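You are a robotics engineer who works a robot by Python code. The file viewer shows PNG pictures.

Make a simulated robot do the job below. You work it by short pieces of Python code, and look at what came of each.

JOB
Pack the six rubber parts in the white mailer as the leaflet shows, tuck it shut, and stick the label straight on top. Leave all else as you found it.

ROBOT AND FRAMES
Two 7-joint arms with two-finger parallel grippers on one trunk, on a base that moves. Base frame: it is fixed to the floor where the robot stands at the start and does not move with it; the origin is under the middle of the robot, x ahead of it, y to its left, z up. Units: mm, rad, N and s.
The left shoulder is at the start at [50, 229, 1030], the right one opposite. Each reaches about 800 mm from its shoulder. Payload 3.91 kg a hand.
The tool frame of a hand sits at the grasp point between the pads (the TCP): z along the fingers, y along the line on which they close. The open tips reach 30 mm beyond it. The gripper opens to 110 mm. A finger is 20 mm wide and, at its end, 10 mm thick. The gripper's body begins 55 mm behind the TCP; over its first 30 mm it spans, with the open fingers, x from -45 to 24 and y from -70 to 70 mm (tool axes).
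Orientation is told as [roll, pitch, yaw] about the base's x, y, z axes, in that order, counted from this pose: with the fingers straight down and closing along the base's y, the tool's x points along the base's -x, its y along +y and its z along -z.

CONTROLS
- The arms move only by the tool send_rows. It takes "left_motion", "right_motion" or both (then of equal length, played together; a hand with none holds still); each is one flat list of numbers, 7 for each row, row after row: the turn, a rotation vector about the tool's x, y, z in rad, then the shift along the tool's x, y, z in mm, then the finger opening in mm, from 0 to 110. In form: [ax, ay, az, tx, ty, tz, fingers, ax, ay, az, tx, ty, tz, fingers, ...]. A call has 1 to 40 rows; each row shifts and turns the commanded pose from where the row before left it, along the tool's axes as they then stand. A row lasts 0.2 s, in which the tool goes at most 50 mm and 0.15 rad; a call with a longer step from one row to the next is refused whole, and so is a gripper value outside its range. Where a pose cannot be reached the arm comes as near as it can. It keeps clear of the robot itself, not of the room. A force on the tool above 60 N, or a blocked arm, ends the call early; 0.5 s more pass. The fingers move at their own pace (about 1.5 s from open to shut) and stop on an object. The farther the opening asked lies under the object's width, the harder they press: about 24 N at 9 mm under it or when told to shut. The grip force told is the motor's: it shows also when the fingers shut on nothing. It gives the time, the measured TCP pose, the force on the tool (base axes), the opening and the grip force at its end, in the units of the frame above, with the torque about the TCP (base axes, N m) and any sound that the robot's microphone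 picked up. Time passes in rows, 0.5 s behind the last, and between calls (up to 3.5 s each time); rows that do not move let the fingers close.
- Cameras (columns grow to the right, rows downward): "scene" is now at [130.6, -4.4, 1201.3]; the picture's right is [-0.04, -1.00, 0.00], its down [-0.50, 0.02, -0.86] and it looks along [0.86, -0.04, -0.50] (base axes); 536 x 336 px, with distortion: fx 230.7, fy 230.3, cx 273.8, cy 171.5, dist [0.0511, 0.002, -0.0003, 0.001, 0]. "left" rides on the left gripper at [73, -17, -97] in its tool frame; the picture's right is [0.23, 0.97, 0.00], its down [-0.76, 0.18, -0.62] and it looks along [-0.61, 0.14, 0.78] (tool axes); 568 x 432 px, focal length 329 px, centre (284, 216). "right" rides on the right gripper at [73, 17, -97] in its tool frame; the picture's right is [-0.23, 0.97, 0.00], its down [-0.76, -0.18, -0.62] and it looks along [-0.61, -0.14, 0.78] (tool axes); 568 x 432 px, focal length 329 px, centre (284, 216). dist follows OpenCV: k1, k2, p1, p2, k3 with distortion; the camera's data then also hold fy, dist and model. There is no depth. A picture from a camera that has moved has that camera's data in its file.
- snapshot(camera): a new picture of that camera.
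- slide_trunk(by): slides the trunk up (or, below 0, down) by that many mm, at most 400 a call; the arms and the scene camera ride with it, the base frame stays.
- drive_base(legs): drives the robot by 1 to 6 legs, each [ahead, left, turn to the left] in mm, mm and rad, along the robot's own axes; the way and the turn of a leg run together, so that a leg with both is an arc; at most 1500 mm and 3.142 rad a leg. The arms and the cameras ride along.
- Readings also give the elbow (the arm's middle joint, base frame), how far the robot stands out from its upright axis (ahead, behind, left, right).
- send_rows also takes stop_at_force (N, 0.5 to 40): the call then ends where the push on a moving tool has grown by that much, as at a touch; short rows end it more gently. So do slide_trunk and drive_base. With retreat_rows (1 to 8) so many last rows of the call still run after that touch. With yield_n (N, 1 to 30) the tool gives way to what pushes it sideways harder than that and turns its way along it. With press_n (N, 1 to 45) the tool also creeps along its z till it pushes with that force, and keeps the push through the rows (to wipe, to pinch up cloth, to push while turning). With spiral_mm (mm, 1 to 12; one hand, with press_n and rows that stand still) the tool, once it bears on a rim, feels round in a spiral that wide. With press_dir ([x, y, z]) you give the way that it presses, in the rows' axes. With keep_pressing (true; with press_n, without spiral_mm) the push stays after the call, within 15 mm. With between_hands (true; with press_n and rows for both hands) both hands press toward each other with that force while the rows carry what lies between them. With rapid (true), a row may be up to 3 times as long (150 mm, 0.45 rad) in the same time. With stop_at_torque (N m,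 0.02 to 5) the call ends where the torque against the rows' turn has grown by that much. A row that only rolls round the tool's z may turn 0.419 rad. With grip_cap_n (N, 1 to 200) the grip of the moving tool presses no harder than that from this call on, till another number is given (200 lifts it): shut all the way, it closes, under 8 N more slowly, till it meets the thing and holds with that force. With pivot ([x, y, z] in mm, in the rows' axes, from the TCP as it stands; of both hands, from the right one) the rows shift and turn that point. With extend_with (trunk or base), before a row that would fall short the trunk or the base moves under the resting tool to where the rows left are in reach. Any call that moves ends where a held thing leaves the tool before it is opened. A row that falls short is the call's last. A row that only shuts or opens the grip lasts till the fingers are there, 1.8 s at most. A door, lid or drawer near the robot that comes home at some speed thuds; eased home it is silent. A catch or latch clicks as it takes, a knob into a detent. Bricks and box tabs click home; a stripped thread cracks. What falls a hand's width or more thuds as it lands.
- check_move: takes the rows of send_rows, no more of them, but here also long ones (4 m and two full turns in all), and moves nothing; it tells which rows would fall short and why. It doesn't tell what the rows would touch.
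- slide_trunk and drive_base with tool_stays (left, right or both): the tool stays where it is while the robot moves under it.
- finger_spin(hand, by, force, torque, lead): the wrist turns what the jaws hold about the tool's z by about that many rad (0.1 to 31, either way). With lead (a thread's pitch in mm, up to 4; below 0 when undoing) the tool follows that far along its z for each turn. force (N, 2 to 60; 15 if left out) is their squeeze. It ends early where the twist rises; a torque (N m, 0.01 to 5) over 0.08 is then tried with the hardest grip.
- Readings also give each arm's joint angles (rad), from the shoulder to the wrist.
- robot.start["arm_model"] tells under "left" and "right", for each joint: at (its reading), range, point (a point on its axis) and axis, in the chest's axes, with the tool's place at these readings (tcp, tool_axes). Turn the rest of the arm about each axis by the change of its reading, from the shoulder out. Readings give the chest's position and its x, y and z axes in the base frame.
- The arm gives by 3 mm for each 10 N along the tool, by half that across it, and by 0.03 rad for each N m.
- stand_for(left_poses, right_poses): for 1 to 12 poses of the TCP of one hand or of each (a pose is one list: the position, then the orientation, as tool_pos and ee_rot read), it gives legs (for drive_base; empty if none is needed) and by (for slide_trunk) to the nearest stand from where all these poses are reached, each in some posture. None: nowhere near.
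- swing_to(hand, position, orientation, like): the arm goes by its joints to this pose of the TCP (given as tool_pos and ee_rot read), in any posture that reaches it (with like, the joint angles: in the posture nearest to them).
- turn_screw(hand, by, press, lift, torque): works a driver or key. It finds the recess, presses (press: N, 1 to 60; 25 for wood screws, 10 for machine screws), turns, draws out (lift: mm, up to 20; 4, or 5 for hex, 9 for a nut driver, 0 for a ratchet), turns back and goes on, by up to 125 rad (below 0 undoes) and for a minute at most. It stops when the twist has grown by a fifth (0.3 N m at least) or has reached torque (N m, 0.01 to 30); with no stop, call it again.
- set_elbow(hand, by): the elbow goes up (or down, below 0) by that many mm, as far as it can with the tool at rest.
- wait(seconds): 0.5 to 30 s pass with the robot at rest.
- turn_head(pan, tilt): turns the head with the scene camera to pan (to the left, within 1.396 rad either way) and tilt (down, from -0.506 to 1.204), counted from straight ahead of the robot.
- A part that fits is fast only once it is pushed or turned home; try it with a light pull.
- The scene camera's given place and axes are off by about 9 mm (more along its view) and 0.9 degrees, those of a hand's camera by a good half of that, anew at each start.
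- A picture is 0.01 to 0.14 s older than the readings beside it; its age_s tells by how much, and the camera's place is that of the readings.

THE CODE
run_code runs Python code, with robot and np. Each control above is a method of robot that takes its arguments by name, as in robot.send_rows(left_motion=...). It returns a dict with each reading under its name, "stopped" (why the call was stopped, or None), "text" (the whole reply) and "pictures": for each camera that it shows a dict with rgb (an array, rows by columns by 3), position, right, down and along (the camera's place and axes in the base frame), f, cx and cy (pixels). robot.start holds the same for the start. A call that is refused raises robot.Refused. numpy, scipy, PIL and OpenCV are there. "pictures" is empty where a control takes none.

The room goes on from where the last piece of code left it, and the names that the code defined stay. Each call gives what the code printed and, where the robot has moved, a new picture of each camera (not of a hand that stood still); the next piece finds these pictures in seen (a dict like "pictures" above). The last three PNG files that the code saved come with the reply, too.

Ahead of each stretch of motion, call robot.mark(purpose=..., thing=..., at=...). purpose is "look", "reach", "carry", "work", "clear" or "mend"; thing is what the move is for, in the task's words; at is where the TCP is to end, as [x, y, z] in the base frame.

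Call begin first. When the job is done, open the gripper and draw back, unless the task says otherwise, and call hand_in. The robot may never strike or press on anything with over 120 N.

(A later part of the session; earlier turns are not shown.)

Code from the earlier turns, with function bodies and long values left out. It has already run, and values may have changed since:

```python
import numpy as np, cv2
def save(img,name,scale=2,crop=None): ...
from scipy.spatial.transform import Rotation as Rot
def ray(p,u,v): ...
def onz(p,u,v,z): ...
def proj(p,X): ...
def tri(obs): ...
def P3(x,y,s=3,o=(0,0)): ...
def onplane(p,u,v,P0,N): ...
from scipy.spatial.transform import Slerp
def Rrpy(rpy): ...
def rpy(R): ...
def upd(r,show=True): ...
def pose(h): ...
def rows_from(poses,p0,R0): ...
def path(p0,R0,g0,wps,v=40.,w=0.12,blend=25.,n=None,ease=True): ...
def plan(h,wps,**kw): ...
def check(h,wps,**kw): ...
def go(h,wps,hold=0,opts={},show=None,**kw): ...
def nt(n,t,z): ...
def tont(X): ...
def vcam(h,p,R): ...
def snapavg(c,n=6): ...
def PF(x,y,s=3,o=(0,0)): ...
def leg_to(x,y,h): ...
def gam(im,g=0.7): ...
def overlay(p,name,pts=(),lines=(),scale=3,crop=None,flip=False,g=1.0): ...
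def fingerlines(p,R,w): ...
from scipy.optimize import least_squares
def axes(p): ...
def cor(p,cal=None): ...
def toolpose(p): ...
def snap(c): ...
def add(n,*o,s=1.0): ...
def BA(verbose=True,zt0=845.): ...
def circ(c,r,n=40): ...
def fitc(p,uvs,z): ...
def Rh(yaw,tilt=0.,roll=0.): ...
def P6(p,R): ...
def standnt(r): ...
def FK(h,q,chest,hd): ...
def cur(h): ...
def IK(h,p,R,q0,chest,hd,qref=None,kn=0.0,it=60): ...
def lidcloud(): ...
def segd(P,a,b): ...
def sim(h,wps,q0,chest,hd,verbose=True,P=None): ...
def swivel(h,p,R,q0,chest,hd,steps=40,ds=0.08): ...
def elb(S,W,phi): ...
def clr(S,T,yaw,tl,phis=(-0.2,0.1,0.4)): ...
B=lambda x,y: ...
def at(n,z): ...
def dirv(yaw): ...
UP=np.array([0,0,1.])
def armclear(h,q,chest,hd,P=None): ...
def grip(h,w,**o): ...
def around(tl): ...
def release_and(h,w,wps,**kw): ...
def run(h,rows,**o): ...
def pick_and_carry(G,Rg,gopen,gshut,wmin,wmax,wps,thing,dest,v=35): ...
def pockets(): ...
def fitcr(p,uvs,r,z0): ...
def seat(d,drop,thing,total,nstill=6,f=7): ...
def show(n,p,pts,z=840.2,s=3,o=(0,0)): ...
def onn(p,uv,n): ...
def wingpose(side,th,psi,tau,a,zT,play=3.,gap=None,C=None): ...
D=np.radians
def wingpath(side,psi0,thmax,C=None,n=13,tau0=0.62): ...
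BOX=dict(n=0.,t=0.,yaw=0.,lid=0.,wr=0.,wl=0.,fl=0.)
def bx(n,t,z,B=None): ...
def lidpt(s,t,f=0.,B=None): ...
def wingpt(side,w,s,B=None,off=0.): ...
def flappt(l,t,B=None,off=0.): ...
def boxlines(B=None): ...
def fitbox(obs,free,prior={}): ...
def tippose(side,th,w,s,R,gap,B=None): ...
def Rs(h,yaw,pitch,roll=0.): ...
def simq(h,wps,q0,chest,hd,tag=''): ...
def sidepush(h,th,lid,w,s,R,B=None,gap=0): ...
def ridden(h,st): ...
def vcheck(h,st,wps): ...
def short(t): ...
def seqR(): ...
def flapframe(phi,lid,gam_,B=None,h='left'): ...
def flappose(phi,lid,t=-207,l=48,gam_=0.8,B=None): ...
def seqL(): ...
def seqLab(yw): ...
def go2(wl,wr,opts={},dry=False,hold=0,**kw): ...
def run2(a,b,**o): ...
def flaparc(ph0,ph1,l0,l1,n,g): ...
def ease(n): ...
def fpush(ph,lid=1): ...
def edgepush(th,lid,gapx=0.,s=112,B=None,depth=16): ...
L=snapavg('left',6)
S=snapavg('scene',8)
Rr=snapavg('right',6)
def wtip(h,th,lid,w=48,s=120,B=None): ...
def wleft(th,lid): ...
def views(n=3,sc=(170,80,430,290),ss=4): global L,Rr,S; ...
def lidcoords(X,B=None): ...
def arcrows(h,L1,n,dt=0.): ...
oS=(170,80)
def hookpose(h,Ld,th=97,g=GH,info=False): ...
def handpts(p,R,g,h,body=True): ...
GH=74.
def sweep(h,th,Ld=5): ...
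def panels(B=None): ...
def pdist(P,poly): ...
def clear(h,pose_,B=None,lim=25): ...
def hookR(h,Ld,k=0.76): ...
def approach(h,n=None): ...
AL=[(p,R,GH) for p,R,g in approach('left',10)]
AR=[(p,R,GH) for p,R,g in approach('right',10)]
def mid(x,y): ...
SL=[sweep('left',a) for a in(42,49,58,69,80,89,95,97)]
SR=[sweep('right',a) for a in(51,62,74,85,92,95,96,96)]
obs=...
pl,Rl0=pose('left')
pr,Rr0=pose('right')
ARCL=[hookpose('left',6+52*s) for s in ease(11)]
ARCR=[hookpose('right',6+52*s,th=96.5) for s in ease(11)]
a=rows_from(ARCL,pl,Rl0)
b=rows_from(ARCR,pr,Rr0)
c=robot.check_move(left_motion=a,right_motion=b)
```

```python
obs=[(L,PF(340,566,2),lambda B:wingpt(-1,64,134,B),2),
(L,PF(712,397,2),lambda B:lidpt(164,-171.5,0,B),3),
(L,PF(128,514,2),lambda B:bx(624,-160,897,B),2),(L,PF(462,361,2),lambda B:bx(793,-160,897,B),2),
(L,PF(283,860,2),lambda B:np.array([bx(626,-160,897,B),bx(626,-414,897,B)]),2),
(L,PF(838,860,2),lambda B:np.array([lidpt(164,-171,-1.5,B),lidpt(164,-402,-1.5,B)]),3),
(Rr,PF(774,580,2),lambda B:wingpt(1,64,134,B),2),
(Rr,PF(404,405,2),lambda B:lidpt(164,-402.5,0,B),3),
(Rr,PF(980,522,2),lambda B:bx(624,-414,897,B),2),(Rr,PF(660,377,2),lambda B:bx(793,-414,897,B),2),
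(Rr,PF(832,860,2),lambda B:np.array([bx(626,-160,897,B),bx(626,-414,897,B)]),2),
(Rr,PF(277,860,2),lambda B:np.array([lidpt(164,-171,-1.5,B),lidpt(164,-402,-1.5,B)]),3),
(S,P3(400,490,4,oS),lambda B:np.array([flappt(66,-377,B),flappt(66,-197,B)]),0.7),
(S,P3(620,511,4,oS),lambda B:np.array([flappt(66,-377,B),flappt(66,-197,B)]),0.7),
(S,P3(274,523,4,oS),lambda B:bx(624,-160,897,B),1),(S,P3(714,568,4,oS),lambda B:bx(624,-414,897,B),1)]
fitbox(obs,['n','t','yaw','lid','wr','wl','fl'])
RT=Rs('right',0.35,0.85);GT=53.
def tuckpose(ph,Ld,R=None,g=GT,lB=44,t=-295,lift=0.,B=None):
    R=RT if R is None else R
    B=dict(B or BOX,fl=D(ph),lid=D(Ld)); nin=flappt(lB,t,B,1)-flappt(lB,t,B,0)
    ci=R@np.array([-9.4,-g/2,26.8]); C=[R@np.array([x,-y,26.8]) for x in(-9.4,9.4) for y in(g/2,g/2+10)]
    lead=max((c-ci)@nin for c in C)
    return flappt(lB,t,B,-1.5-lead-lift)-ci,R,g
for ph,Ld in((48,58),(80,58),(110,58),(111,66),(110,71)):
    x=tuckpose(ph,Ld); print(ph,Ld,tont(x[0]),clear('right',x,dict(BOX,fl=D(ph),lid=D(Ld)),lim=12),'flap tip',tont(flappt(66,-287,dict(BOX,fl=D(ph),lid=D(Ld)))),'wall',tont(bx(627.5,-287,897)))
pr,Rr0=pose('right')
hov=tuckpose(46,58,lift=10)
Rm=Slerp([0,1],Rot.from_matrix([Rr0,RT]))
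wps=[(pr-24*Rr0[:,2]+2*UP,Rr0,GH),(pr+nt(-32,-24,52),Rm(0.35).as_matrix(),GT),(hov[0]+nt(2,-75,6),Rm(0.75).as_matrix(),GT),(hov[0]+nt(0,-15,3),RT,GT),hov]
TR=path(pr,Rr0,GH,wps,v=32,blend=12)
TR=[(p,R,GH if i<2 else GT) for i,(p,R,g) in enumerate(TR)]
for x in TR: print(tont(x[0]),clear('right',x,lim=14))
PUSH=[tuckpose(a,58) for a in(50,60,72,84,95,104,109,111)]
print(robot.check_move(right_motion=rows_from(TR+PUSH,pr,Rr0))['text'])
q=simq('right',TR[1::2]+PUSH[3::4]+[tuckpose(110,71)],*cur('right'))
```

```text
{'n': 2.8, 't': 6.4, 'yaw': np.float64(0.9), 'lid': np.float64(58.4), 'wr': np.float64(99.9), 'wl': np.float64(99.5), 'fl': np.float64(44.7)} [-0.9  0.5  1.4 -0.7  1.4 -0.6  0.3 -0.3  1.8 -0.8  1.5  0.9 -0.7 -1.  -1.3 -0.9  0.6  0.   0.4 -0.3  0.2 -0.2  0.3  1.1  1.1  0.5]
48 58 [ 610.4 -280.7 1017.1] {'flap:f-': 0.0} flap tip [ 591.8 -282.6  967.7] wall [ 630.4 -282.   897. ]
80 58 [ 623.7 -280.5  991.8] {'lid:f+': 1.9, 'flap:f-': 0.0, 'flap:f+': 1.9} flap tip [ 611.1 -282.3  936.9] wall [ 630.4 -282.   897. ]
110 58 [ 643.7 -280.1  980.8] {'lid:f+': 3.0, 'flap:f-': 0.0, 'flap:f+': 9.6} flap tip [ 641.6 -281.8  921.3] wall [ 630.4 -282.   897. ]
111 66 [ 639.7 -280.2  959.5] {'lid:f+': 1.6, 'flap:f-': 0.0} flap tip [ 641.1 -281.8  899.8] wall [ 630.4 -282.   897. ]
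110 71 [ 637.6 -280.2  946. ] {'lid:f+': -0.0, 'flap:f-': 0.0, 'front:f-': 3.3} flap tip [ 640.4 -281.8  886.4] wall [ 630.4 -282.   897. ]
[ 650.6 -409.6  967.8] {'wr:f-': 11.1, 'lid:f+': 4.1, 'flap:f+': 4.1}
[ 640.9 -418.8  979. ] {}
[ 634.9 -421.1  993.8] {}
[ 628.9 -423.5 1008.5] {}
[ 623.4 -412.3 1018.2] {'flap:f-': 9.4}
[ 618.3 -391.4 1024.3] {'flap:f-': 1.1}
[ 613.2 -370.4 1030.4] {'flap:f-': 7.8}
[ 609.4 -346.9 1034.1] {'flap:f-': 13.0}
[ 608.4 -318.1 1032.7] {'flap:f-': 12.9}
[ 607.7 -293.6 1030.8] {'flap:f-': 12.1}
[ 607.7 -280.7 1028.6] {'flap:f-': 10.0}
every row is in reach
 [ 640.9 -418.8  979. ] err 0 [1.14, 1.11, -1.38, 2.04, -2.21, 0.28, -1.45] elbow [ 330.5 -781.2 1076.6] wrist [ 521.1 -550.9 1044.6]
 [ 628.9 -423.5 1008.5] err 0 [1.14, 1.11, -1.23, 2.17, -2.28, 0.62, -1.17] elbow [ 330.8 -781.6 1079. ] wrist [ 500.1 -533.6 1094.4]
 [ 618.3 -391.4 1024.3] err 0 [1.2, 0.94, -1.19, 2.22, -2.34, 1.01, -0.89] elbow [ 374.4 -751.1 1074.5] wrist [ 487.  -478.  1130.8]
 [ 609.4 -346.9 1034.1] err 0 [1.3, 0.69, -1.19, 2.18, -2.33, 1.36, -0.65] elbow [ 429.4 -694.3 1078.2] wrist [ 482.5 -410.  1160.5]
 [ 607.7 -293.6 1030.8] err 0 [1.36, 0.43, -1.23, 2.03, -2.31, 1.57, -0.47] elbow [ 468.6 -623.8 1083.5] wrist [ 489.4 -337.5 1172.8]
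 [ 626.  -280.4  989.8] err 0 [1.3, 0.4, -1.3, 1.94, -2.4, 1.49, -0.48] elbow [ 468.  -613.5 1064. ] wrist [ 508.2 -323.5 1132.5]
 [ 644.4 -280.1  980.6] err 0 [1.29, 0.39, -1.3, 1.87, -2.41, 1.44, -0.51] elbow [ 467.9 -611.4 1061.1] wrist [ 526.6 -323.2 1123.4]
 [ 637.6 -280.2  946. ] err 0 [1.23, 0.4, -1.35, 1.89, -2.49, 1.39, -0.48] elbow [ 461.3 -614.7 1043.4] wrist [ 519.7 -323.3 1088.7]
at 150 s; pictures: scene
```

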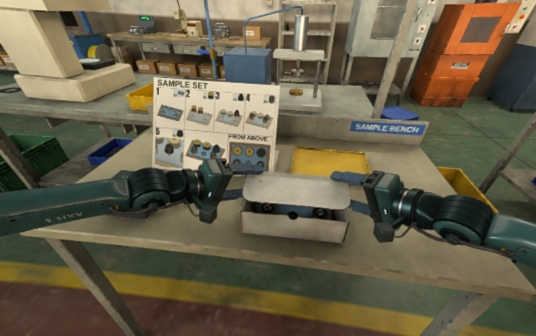

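```python
G1=64.
hov=tuckpose(44,58.4,g=G1,lift=9)
wps=[(pr-24*Rr0[:,2]+3*UP,Rr0,GH),(pr+nt(-34,-26,66),Rm(0.4).as_matrix(),G1),(hov[0]+nt(2,-80,8),Rm(0.75).as_matrix(),G1),(hov[0]+nt(0,-15,4),RT,G1),hov]
TR=path(pr,Rr0,GH,wps,v=32,blend=12)
TR=[(p,R,GH if i<2 else G1) for i,(p,R,g) in enumerate(TR)]
for x in TR: print(tont(x[0]),clear('right',x,lim=14))
PUSH=[tuckpose(a,58.4,g=G1) for a in(48,59,71,83,93)]+[tuckpose(a,58.4) for a in(102,108,110)]
for x,a in zip(PUSH,(48,59,71,83,93,102,108,110)): print(a,tont(x[0]),clear('right',x,dict(BOX,fl=D(a)),lim=14))
rowsT=rows_from(TR+PUSH,pr,Rr0)
print(robot.check_move(right_motion=rowsT)['text'])
```

```text
[ 650.6 -409.6  968.4] {'wr:f-': 11.1, 'lid:f+': 4.6, 'flap:f+': 4.6}
[ 640.9 -419.   981.2] {}
[ 634.9 -421.7  998.4] {}
[ 628.9 -424.4 1015.6] {}
[ 623.5 -420.1 1029.3] {}
[ 619.5 -396.9 1033.6] {'flap:f-': 6.4}
[ 615.5 -373.  1037.5] {'flap:f-': 10.8}
[ 612.9 -346.7 1039. ] {'flap:f-': 13.9}
[ 612.  -317.2 1037.2] {'flap:f-': 13.6}
[ 611.3 -292.2 1034.8] {'flap:f-': 12.4}
[ 611.3 -279.3 1031.8] {'flap:f-': 9.6}
48 [ 613.7 -279.3 1019.4] {'flap:f-': -0.0}
59 [ 616.6 -279.2 1009.6] {'flap:f-': -0.0}
71 [ 622.2 -279.1  999.9] {'flap:f-': -0.0}
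83 [ 628.9 -279.   992.7] {'lid:f+': 11.5, 'flap:f-': -0.0, 'flap:f+': 12.3}
93 [ 635.2 -278.9  988.3] {'lid:f+': 11.0, 'flap:f-': -0.0}
102 [ 637.5 -280.2  981.6] {'lid:f+': 1.4, 'flap:f-': -0.0, 'flap:f+': 6.5}
108 [ 641.9 -280.2  980.1] {'lid:f+': 2.4, 'flap:f-': 0.0, 'flap:f+': 8.9}
110 [ 643.3 -280.1  979.8] {'lid:f+': 2.9, 'flap:f-': 0.0, 'flap:f+': 9.7}
every row is in reach
at 150 s; pictures: scene
```

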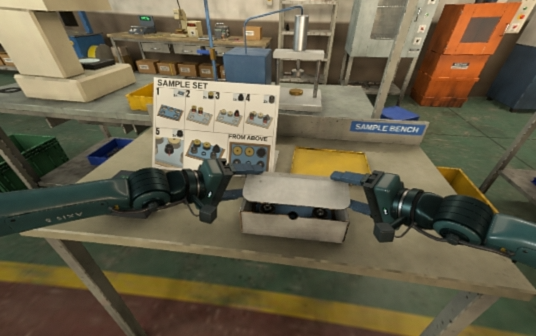

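```python
wps=[(pr-24*Rr0[:,2]+3*UP,Rr0,GH),(pr+nt(-34,-26,70),Rm(0.4).as_matrix(),G1),(hov[0]+nt(2,-80,12),Rm(0.75).as_matrix(),G1),(hov[0]+nt(0,-15,6),RT,G1),(hov[0]+nt(0,0,1),RT,G1)]
TR=path(pr,Rr0,GH,wps,v=32,blend=12)
TR=[(p,R,GH if i<2 else G1) for i,(p,R,g) in enumerate(TR)]
robot.mark(purpose='reach',thing='front flap of the mailer',at=[float(x) for x in TR[-1][0]])
r=run('right',rows_from(TR,pr,Rr0))
BOX['wr']=D(89)
views()
```

```text
time_s: 152.6
right_tool_pos: [667.2, -25.7, 1032.1]
right_ee_rot: [0.717, -0.002, -0.826]
right_contact_force: [0.1, 1.2, -1.2]
right_wrist_torque: [-0.01, 0.02, -0.02]
right_gripper_width: 64.1
right_gripper_force: 0.2
right_joint angles: [1.422, 0.389, -1.295, 1.99, -2.283, 1.555, -0.419]
right joints allow a turn about the tool's z of: [4.014, -3.316]
robot x, y, heading: [229.0, -216.6, 0.405]
chest position: [228.8, -216.9, 1136.4]
[ 607.3 -277.4 1032.1]
at 153 s; pictures: scene, right, l.png, s.png, r.png
```

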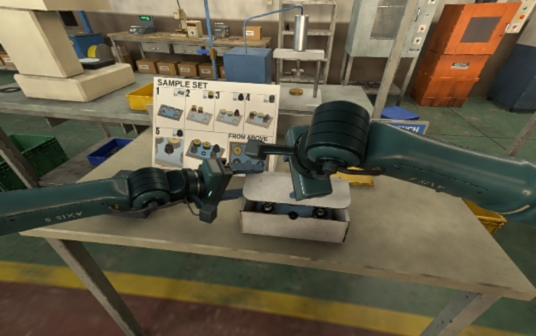

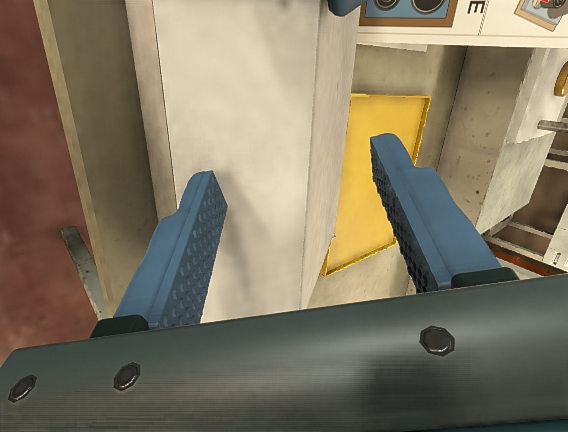

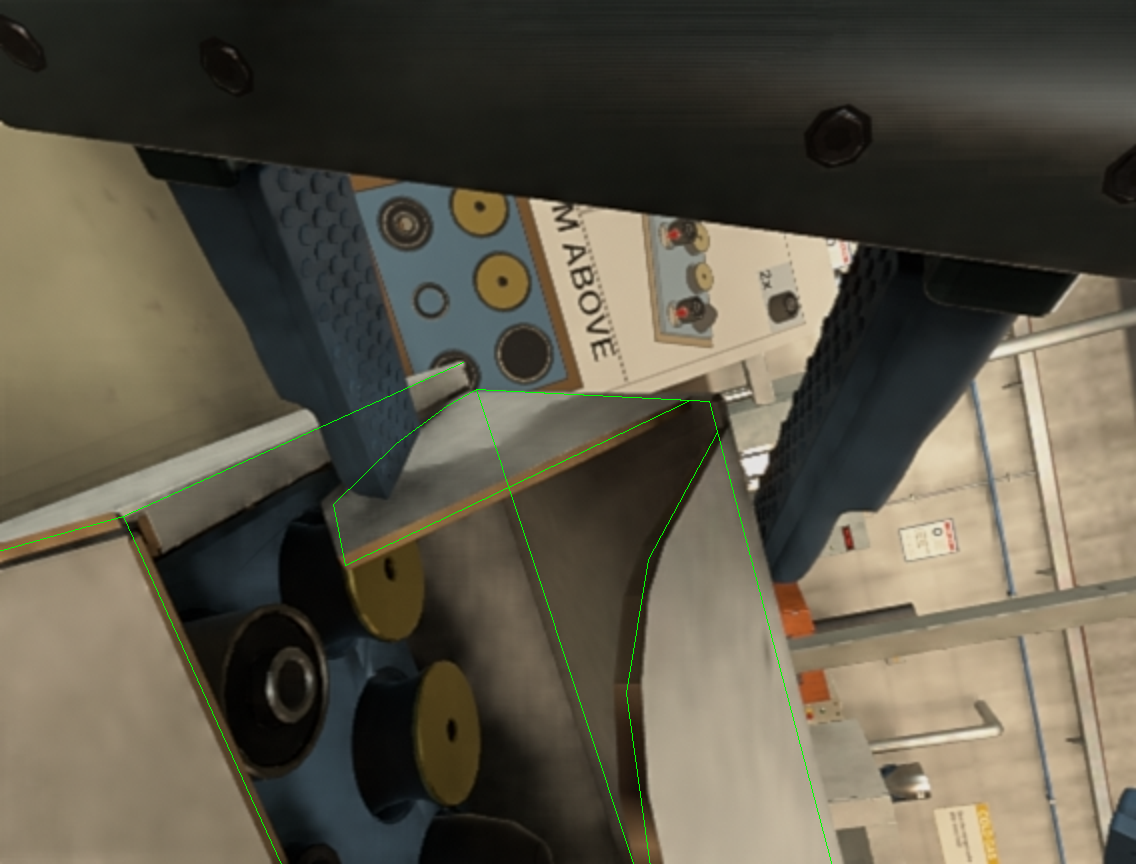

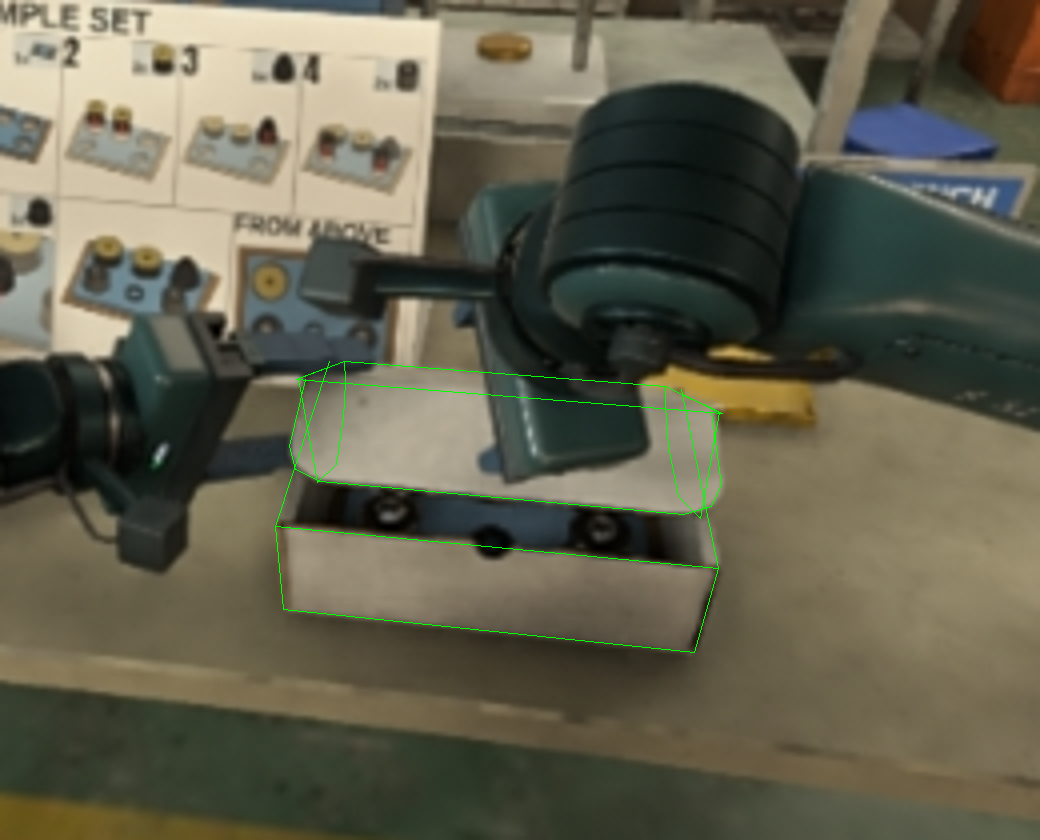

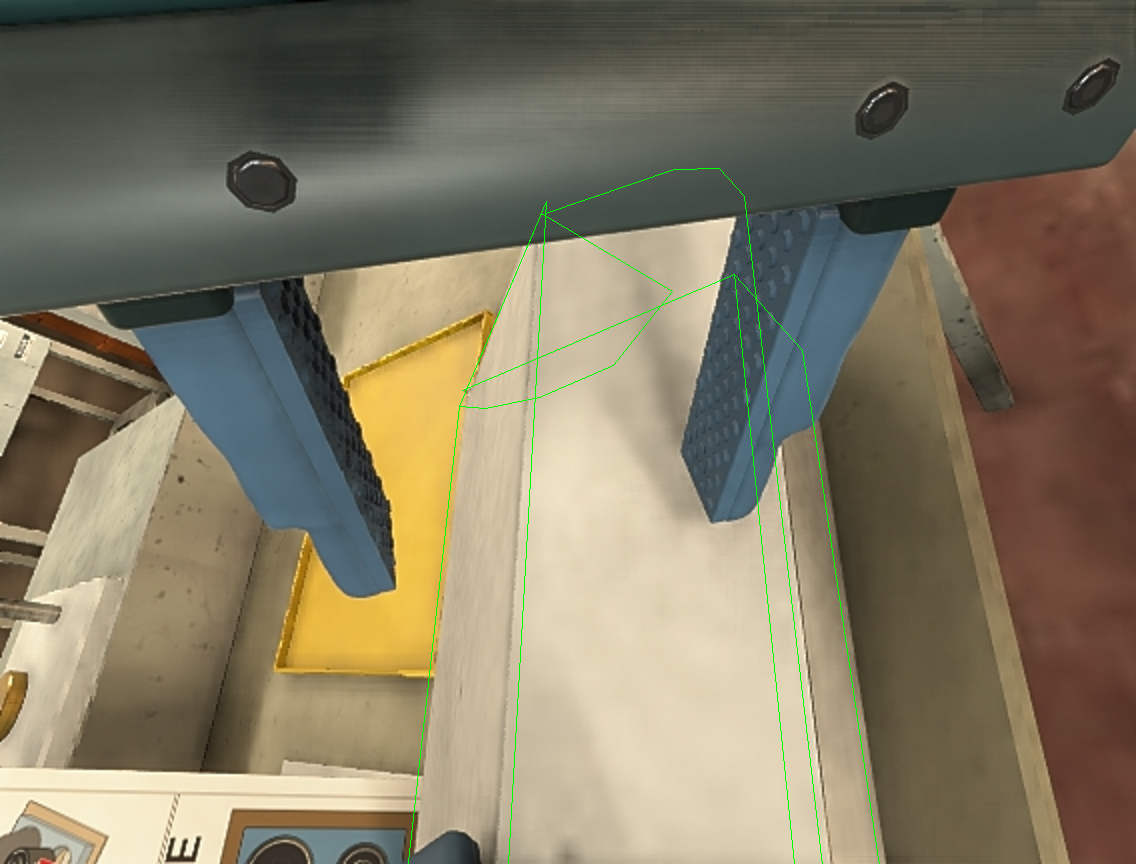

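```python
BOX.update(n=3.5,t=7.0,lid=D(58))
pr,Rr0=pose('right')
PUSH=[tuckpose(a,58.2,g=G1) for a in(44,54,67,80,92)]+[tuckpose(a,58.2) for a in(102,108,111)]
rowsT=rows_from(PUSH,pr,Rr0)
c=robot.check_move(right_motion=rowsT);print(c['text'])
if 'every row' in c['text']:
    robot.mark(purpose='work',thing='front flap of the mailer',at=[float(x) for x in PUSH[-1][0]])
    r=run('right',rowsT); print(tont(PUSH[-1][0]))
    BOX['fl']=D(110)
    views()
```

```text
every row is in reach
time_s: 154.5
right_tool_pos: [702.8, -15.4, 980.6]
right_ee_rot: [0.72, -0.002, -0.832]
right_contact_force: [-3.2, -2.9, 5.0]
right_wrist_torque: [-0.17, 0.11, -0.08]
right_gripper_width: 53.0
right_gripper_force: 1.2
right_joint angles: [1.339, 0.401, -1.363, 1.871, -2.381, 1.405, -0.475]
right joints allow a turn about the tool's z of: [4.014, -3.316]
robot x, y, heading: [229.0, -216.6, 0.405]
chest position: [228.3, -217.3, 1136.5]
[ 644.2 -281.4  980.6]
[ 644.9 -279.5  980.1]
at 155 s; pictures: scene, right, l.png, s.png, r.png
```

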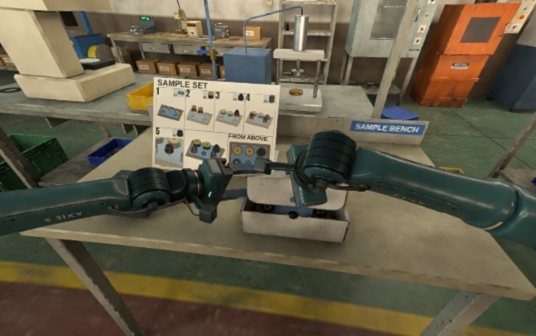

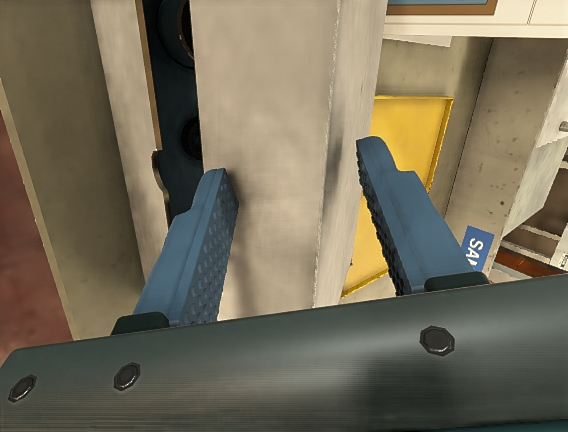

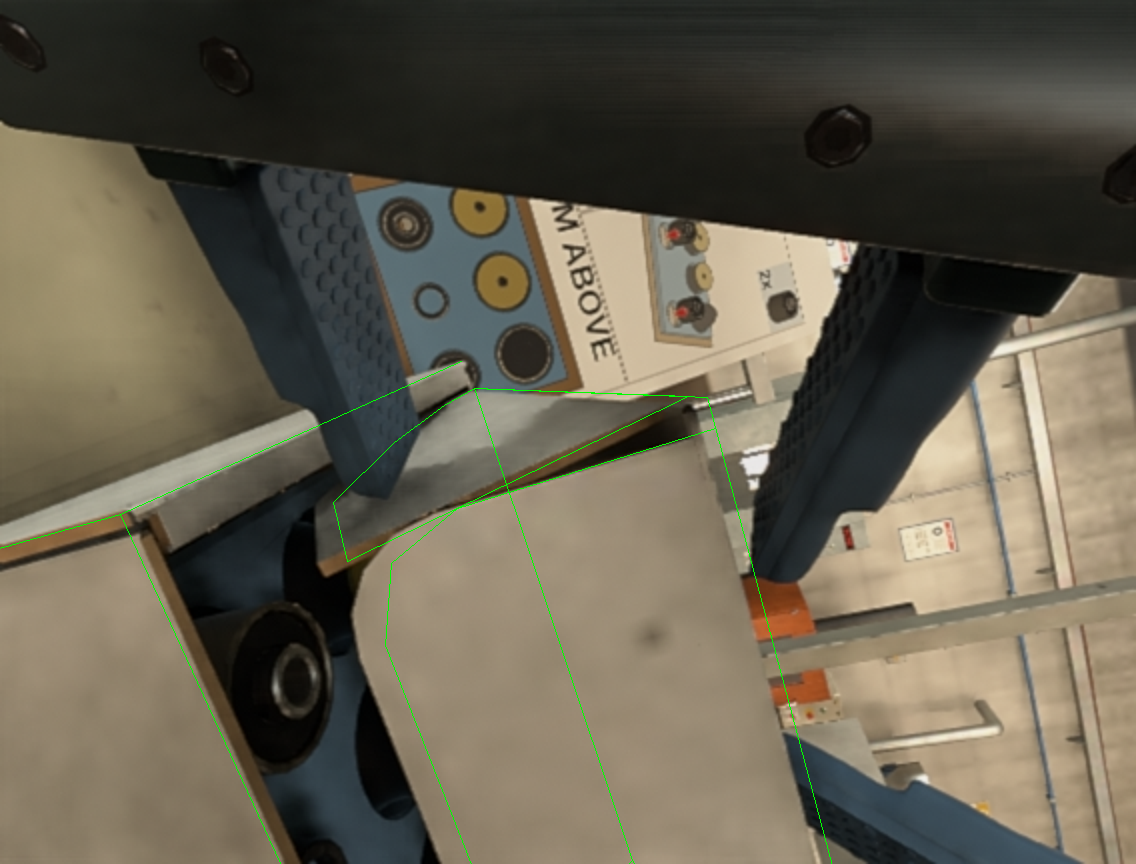

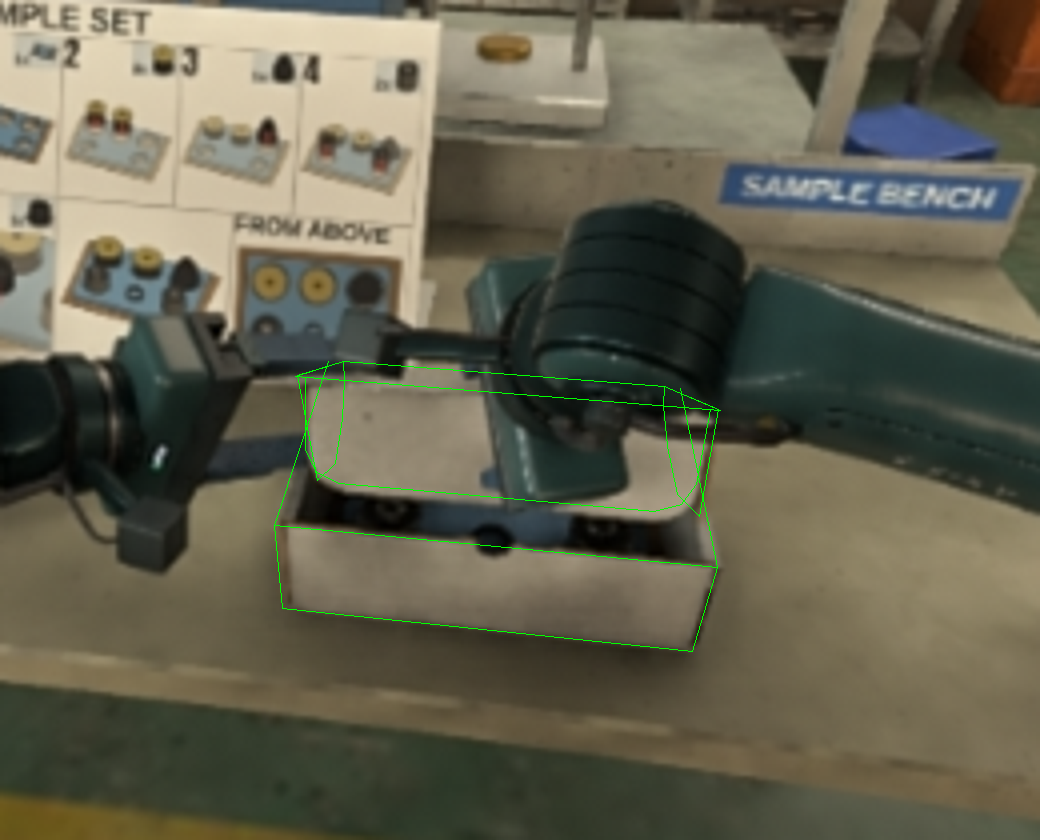

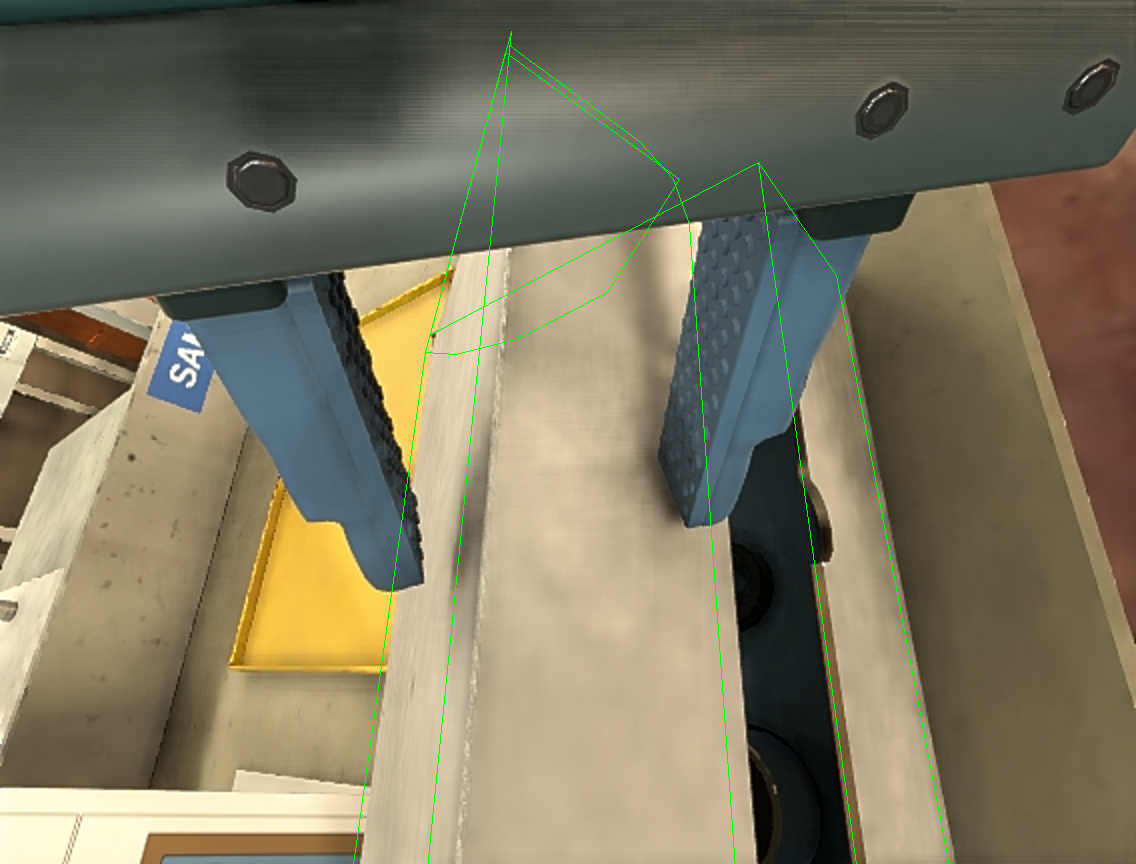

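```python
L=snapavg('left',5);Rr=snapavg('right',5)
def linex(obs):
    """a line along the box's t axis seen in several pictures -> (n,z) nominal box coords"""
    def f(x):
        res=[]
        for p,uv in obs:
            q=proj(cor(p),np.array([bx(x[0],-250,x[1]),bx(x[0],-220,x[1])])); e=q[1]-q[0]; e/=np.linalg.norm(e); d=np.array(uv)-q[0]; res.append(e[0]*d[1]-e[1]*d[0])
        return res
    s=least_squares(f,[640,920]); return np.round(s.x,1),np.round(s.fun,1)
print('flap edge outer',linex([(L,PF(437,860,2)),(L,PF(385,730,2)),(Rr,PF(754,860,2)),(Rr,PF(729,540,2))]))
print('wall top outer',linex([(L,PF(283,860,2)),(L,PF(170,620,2)),(Rr,PF(861,860,2)),(Rr,PF(825,580,2))]))
print('wall top inner',linex([(L,PF(299,860,2)),(L,PF(186,620,2)),(Rr,PF(851,860,2)),(Rr,PF(816,580,2))]))
print('crease',linex([(L,PF(811,860,2)),(L,PF(723,530,2)),(Rr,PF(459,860,2)),(Rr,PF(505,270,2))]))
p,R=pose('right')
for nm,c in(('lower inner',[-9.4,-GT/2,26.8]),('lower outer',[-9.4,-GT/2-10,26.8]),('upper',[9.4,GT/2,26.8])):
    X=p+R@np.array(c); print(nm,tont(X)-[BOX['n'],BOX['t'],0])
save(np.ascontiguousarray(L['rgb'][::-1,::-1]),'l.png',3,(0,180,460,432))
save(np.ascontiguousarray(Rr['rgb'][::-1,::-1]),'r.png',3,(180,110,500,432))
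```

```text
flap edge outer (array([637.2, 915.9]), array([-0.1,  0.1,  0.3, -0.4]))
wall top outer (array([621.7, 899.9]), array([ 0.8, -0.7,  0.9, -1.1]))
wall top inner (array([623.3, 901. ]), array([ 1.1, -1. ,  0.8, -0.9]))
crease (array([650.1, 982.5]), array([-0.6,  0.5, -0.7,  1. ]))
lower inner [ 641.8 -298.1  943. ]
lower outer [ 634.7 -300.7  936.4]
upper [ 672.8 -266.8  977.9]
at 155 s; pictures: l.png, r.png
```

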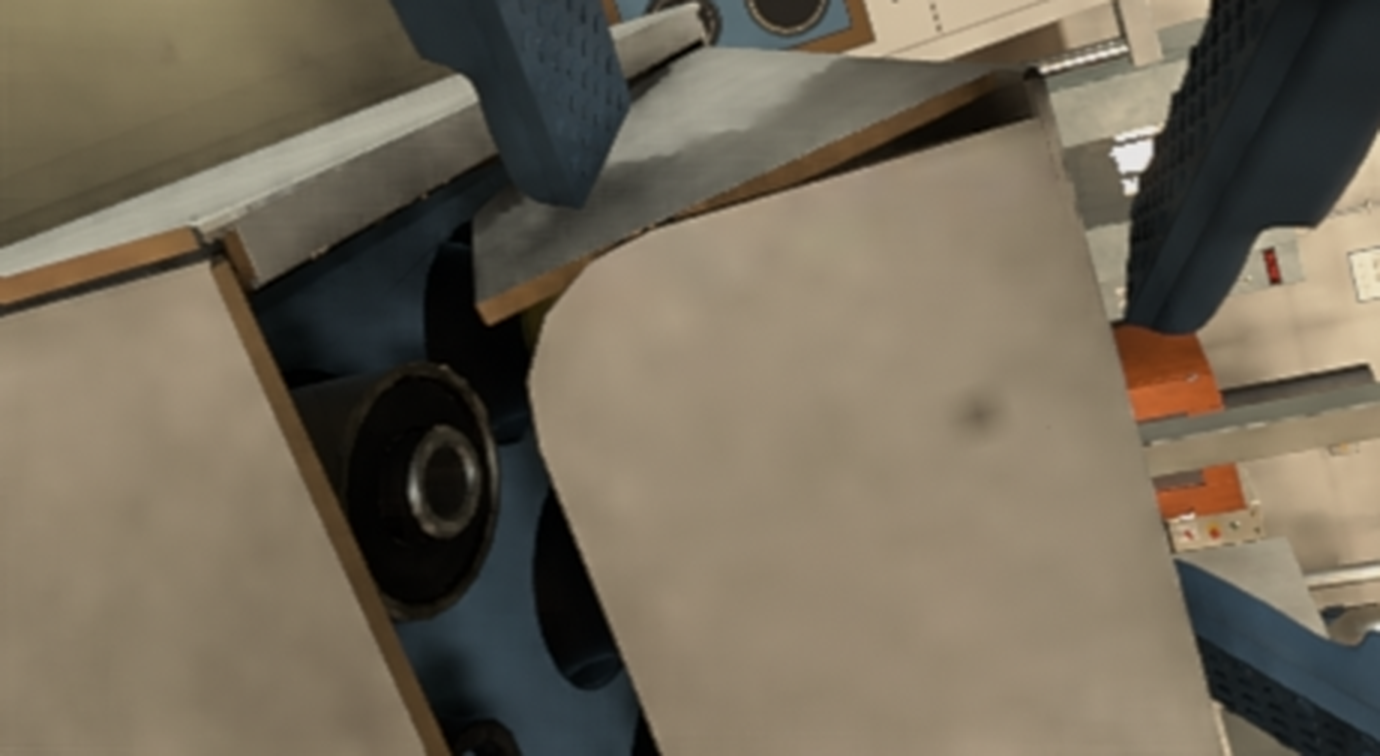

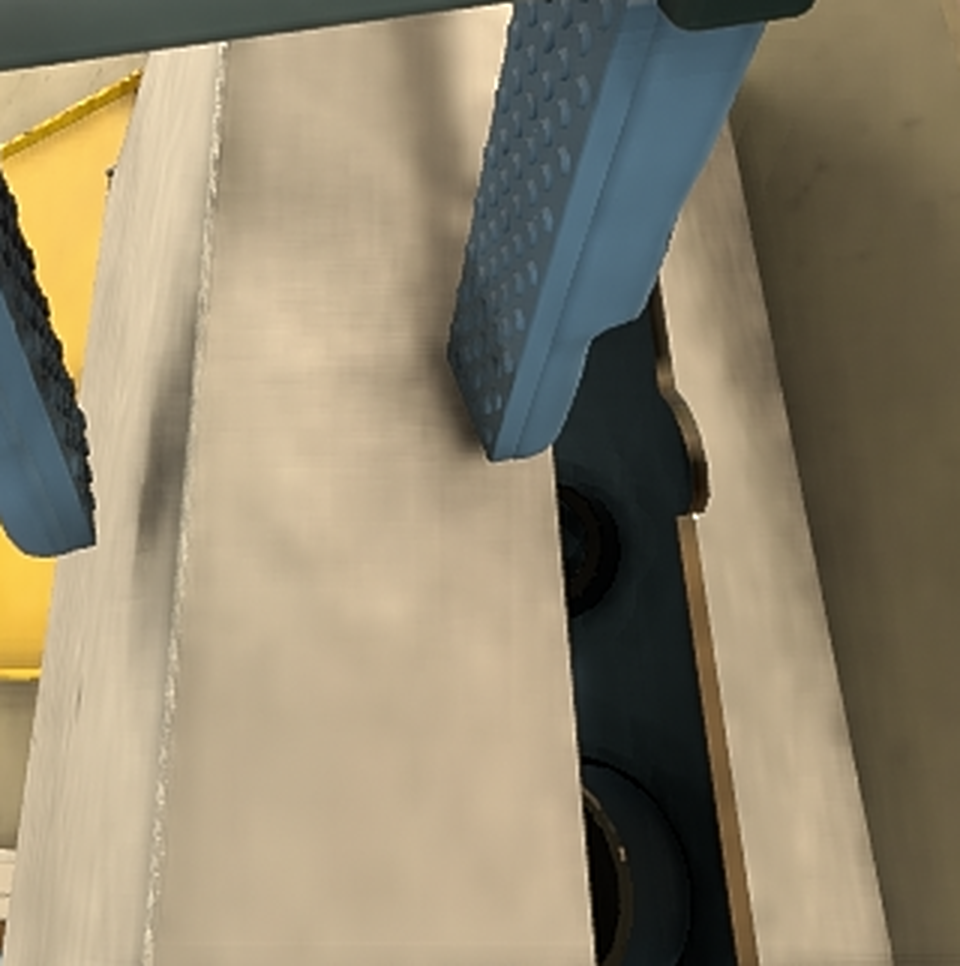

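```python
pl,Rl0=pose('left');pr,Rr0=pose('right')
BOX.update(lid=D(59.7),fl=D(109))
ci=Rr0@np.array([-9.4,-GT/2,26.8]); c0=lidcoords(pr+ci); print(c0)
DS=[(lidpt(c0[0]+0.0*s,c0[1],c0[2],dict(BOX,lid=D(59.7+11.5*s)))-ci,Rr0,GT) for s in[0,0.06,0.22,0.46,0.72,0.92,1.0]]
WL=[(pl-34*s*Rl0[:,2]+4*s*UP,Rl0,GH) for s in[0.2,0.5,0.75,0.9,0.97,1,1]]
a=rows_from(WL,pl,Rl0);b=rows_from(DS,pr,Rr0)
c=robot.check_move(left_motion=a,right_motion=b);print(c['text'],tont(DS[-1][0]),clear('right',DS[-1],dict(BOX,lid=D(71.2)),lim=12))
if 'every row' in c['text']:
    robot.mark(purpose='work',thing='front flap of the mailer',at=[float(x) for x in DS[-1][0]])
    r=run2(a,b,stop_at_force=12)
    BOX.update(lid=D(71.2),wl=D(89))
    views()
```

```text
[ 151.6 -297.    37.6]
every row is in reach [ 638.4 -281.5  949.8] {'lid:f+': 4.1, 'flap:f-': -1.0, 'front:f-': 7.1}
time_s: 157.9
left_tool_pos: [638.4, 113.5, 976.0]
left_ee_rot: [-1.234, -0.287, 1.002]
left_contact_force: [-0.7, -0.6, 0.4]
left_wrist_torque: [-0.01, 0.0, 0.03]
left_gripper_width: 74.0
left_gripper_force: 0.0
left_joint angles: [1.3, 1.122, -1.595, 2.009, -2.026, 0.134, -1.632]
right_tool_pos: [697.5, -16.9, 949.2]
right_ee_rot: [0.727, 0.001, -0.829]
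right_contact_force: [-3.8, -1.9, 2.2]
right_wrist_torque: [0.11, -0.01, -0.04]
right_gripper_width: 53.9
right_gripper_force: 3.1
right_joint angles: [1.283, 0.41, -1.403, 1.88, -2.457, 1.361, -0.443]
left joints allow a turn about the tool's z of: [2.269, -5.585]
right joints allow a turn about the tool's z of: [3.84, -3.491]
robot x, y, heading: [229.0, -216.6, 0.405]
chest position: [228.3, -217.4, 1136.4]
L [ 633.6 -137.7  976. ] R [ 638.7 -280.8  949.2]
at 158 s; pictures: scene, right, left, l.png, s.png, r.png
```

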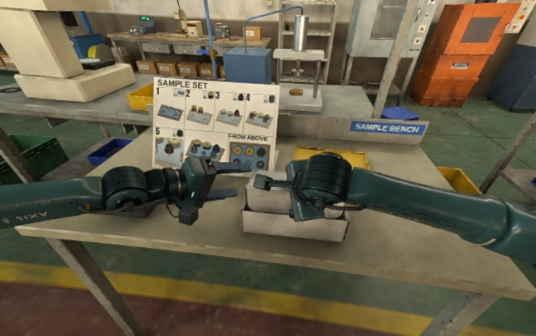

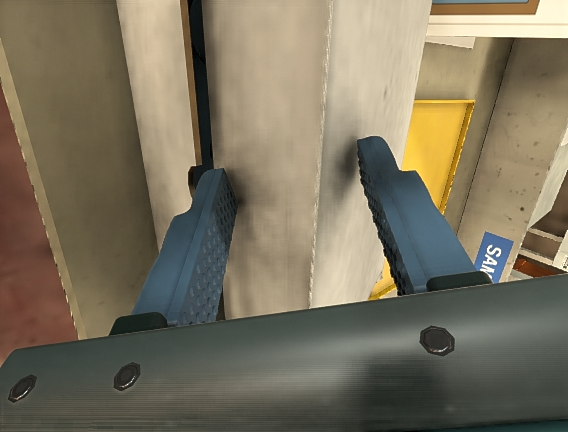

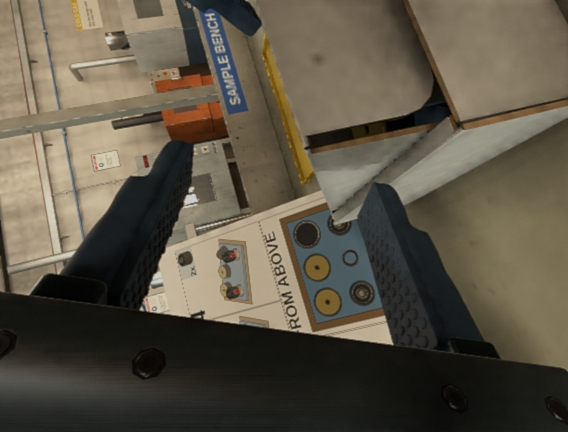

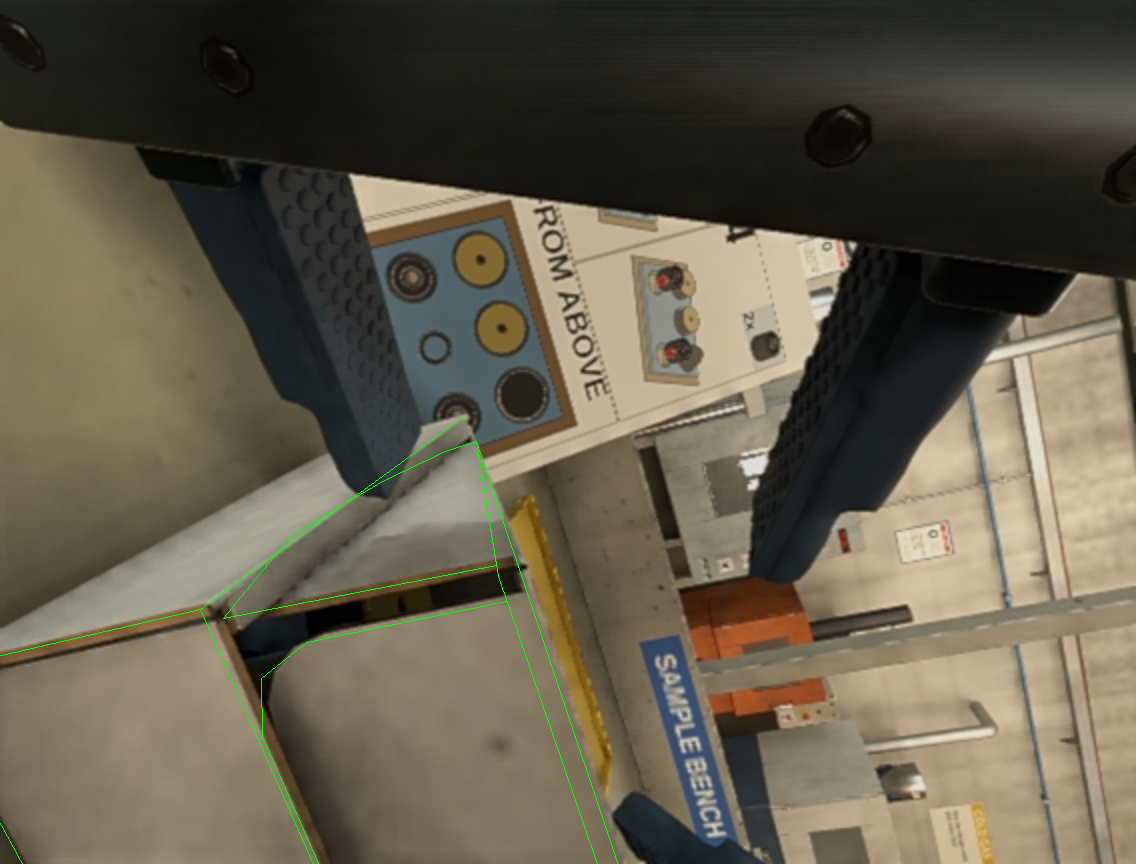

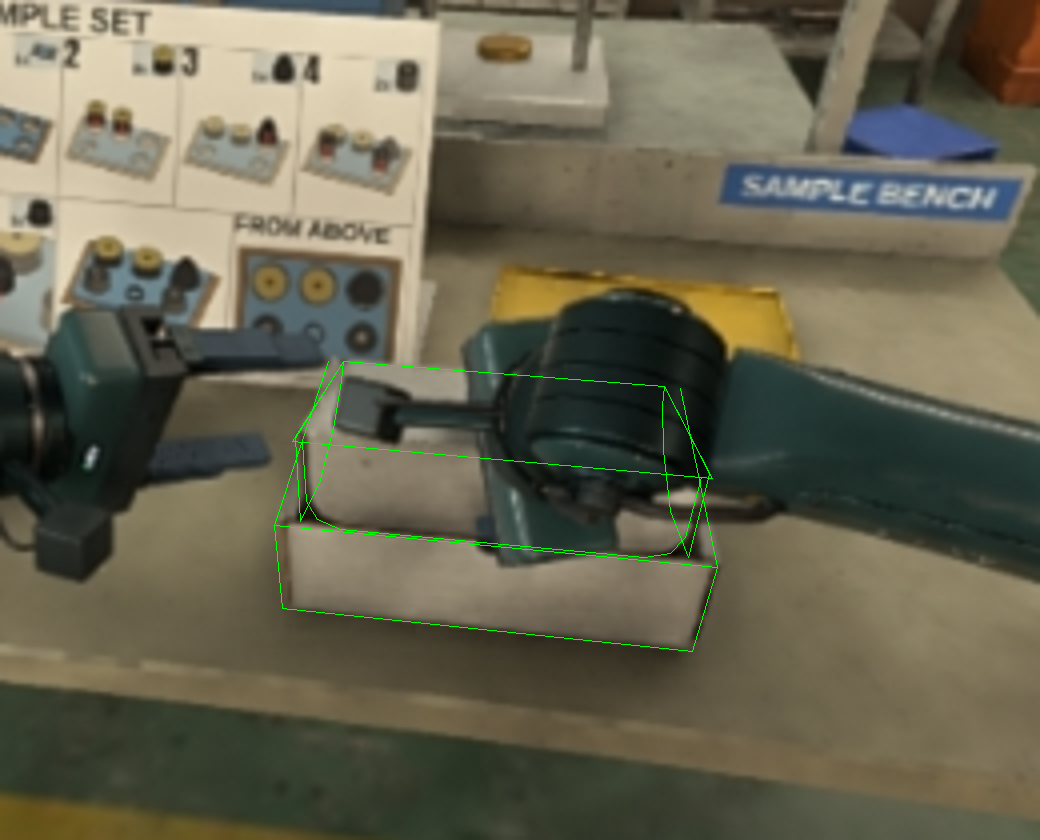

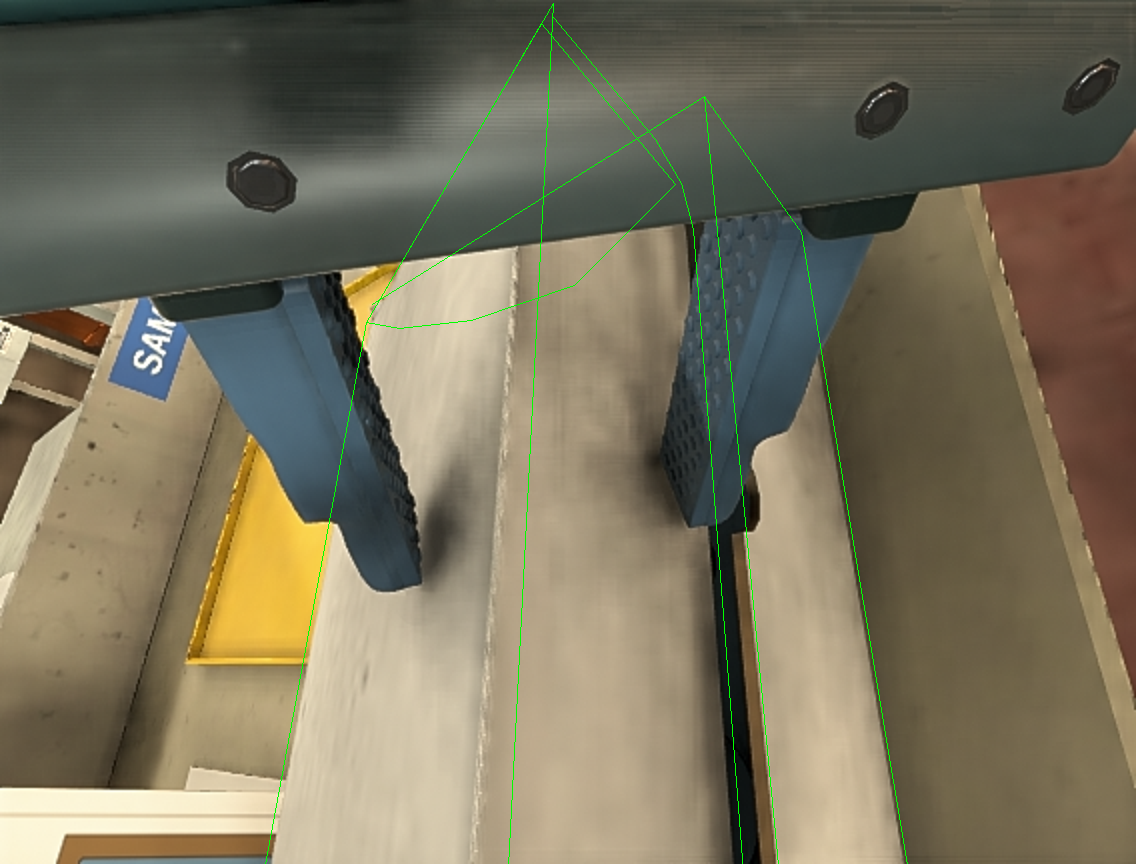

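```python
print('flap edge outer',linex([(L,PF(300,815,2)),(L,PF(272,725,2)),(Rr,PF(735,860,2)),(Rr,PF(709,540,2))]))
print('wall top outer',linex([(L,PF(318,860,2)),(L,PF(240,665,2)),(Rr,PF(774,860,2)),(Rr,PF(745,560,2))]))
print('crease',linex([(Rr,PF(474,860,2)),(Rr,PF(515,260,2)),(L,PF(608,860,2)),(L,PF(530,640,2))]))
pr,Rr0=pose('right')
BOX['lid']=D(70)
cu=np.array([9.4,GT/2,26.8]); c0=lidcoords(pr+Rr0@cu); print('upper contact',c0)
def flapwall(Ld):
    C=791.5-164*np.sin(D(Ld)); return 180-np.degrees(np.arcsin((C-628)/67))-Ld
def presspose(Ld,pitch,g):
    R=Rs('right',0.35,pitch); return lidpt(c0[0],c0[1],c0[2],dict(BOX,lid=D(Ld)))-R@np.array([9.4,g/2,26.8]),R,g
PP=[presspose(*x) for x in[(70.7,0.92,53),(72,1.03,53),(74,1.14,53),(77,1.2,62),(81,1.22,62),(85,1.22,62),(88.5,1.22,62),(91,1.22,62)]]
for x,Ld in zip(PP,(70.7,72,74,77,81,85,88.5,91)): print(Ld,round(flapwall(Ld)),tont(x[0]),clear('right',x,dict(BOX,lid=D(Ld),fl=D(flapwall(Ld))),lim=14))
rowsP=rows_from(PP,pr,Rr0);print(robot.check_move(right_motion=rowsP)['text'])
q=simq('right',PP[2::5],*cur('right'))
```

```text
flap edge outer (array([637.9, 886.7]), array([-2.7,  2.6, -0.7,  0.8]))
wall top outer (array([623.5, 899.7]), array([-1.8,  1.7, -0.2,  0.2]))
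crease (array([643.6, 951.3]), array([-0.5,  0.7,  0.8, -0.7]))
upper contact [ 132.8 -265.3   -2.5]
70.7 102 [ 638.4 -280.7  950.5] {'lid:f+': 1.0, 'flap:f-': -0.7, 'front:f-': 8.6}
72 102 [ 638.1 -280.4  951.8] {'lid:f+': 1.0, 'flap:f-': 0.9, 'front:f-': 12.4}
74 101 [ 637.8 -280.   951.3] {'lid:f+': 1.0, 'flap:f-': 4.6}
77 100 [ 632.8 -281.2  945.1] {'lid:f+': 1.0}
81 98 [ 631.1 -281.1  936.8] {'lid:f+': 1.0, 'front:f-': 13.1}
85 95 [ 629.8 -281.1  927.6] {'lid:f+': 1.0, 'front:f-': 13.9}
88.5 92 [ 629.2 -281.1  919.5] {'lid:f+': 1.0}
91 89 [ 629.1 -281.1  913.7] {'lid:f+': 0.9}
every row is in reach
 [ 637.8 -280.   951.3] err 0 [1.36, 0.32, -1.35, 1.69, -2.12, 1.5, -0.6] elbow [ 477.3 -591.5 1076.5] wrist [ 563.3 -307.2 1124. ]
 [ 629.1 -281.1  913.7] err 0 [1.3, 0.31, -1.38, 1.65, -2.1, 1.49, -0.61] elbow [ 474.6 -587.8 1060.8] wrist [ 567.7 -303.6 1092.2]
at 158 s; pictures: scene
```

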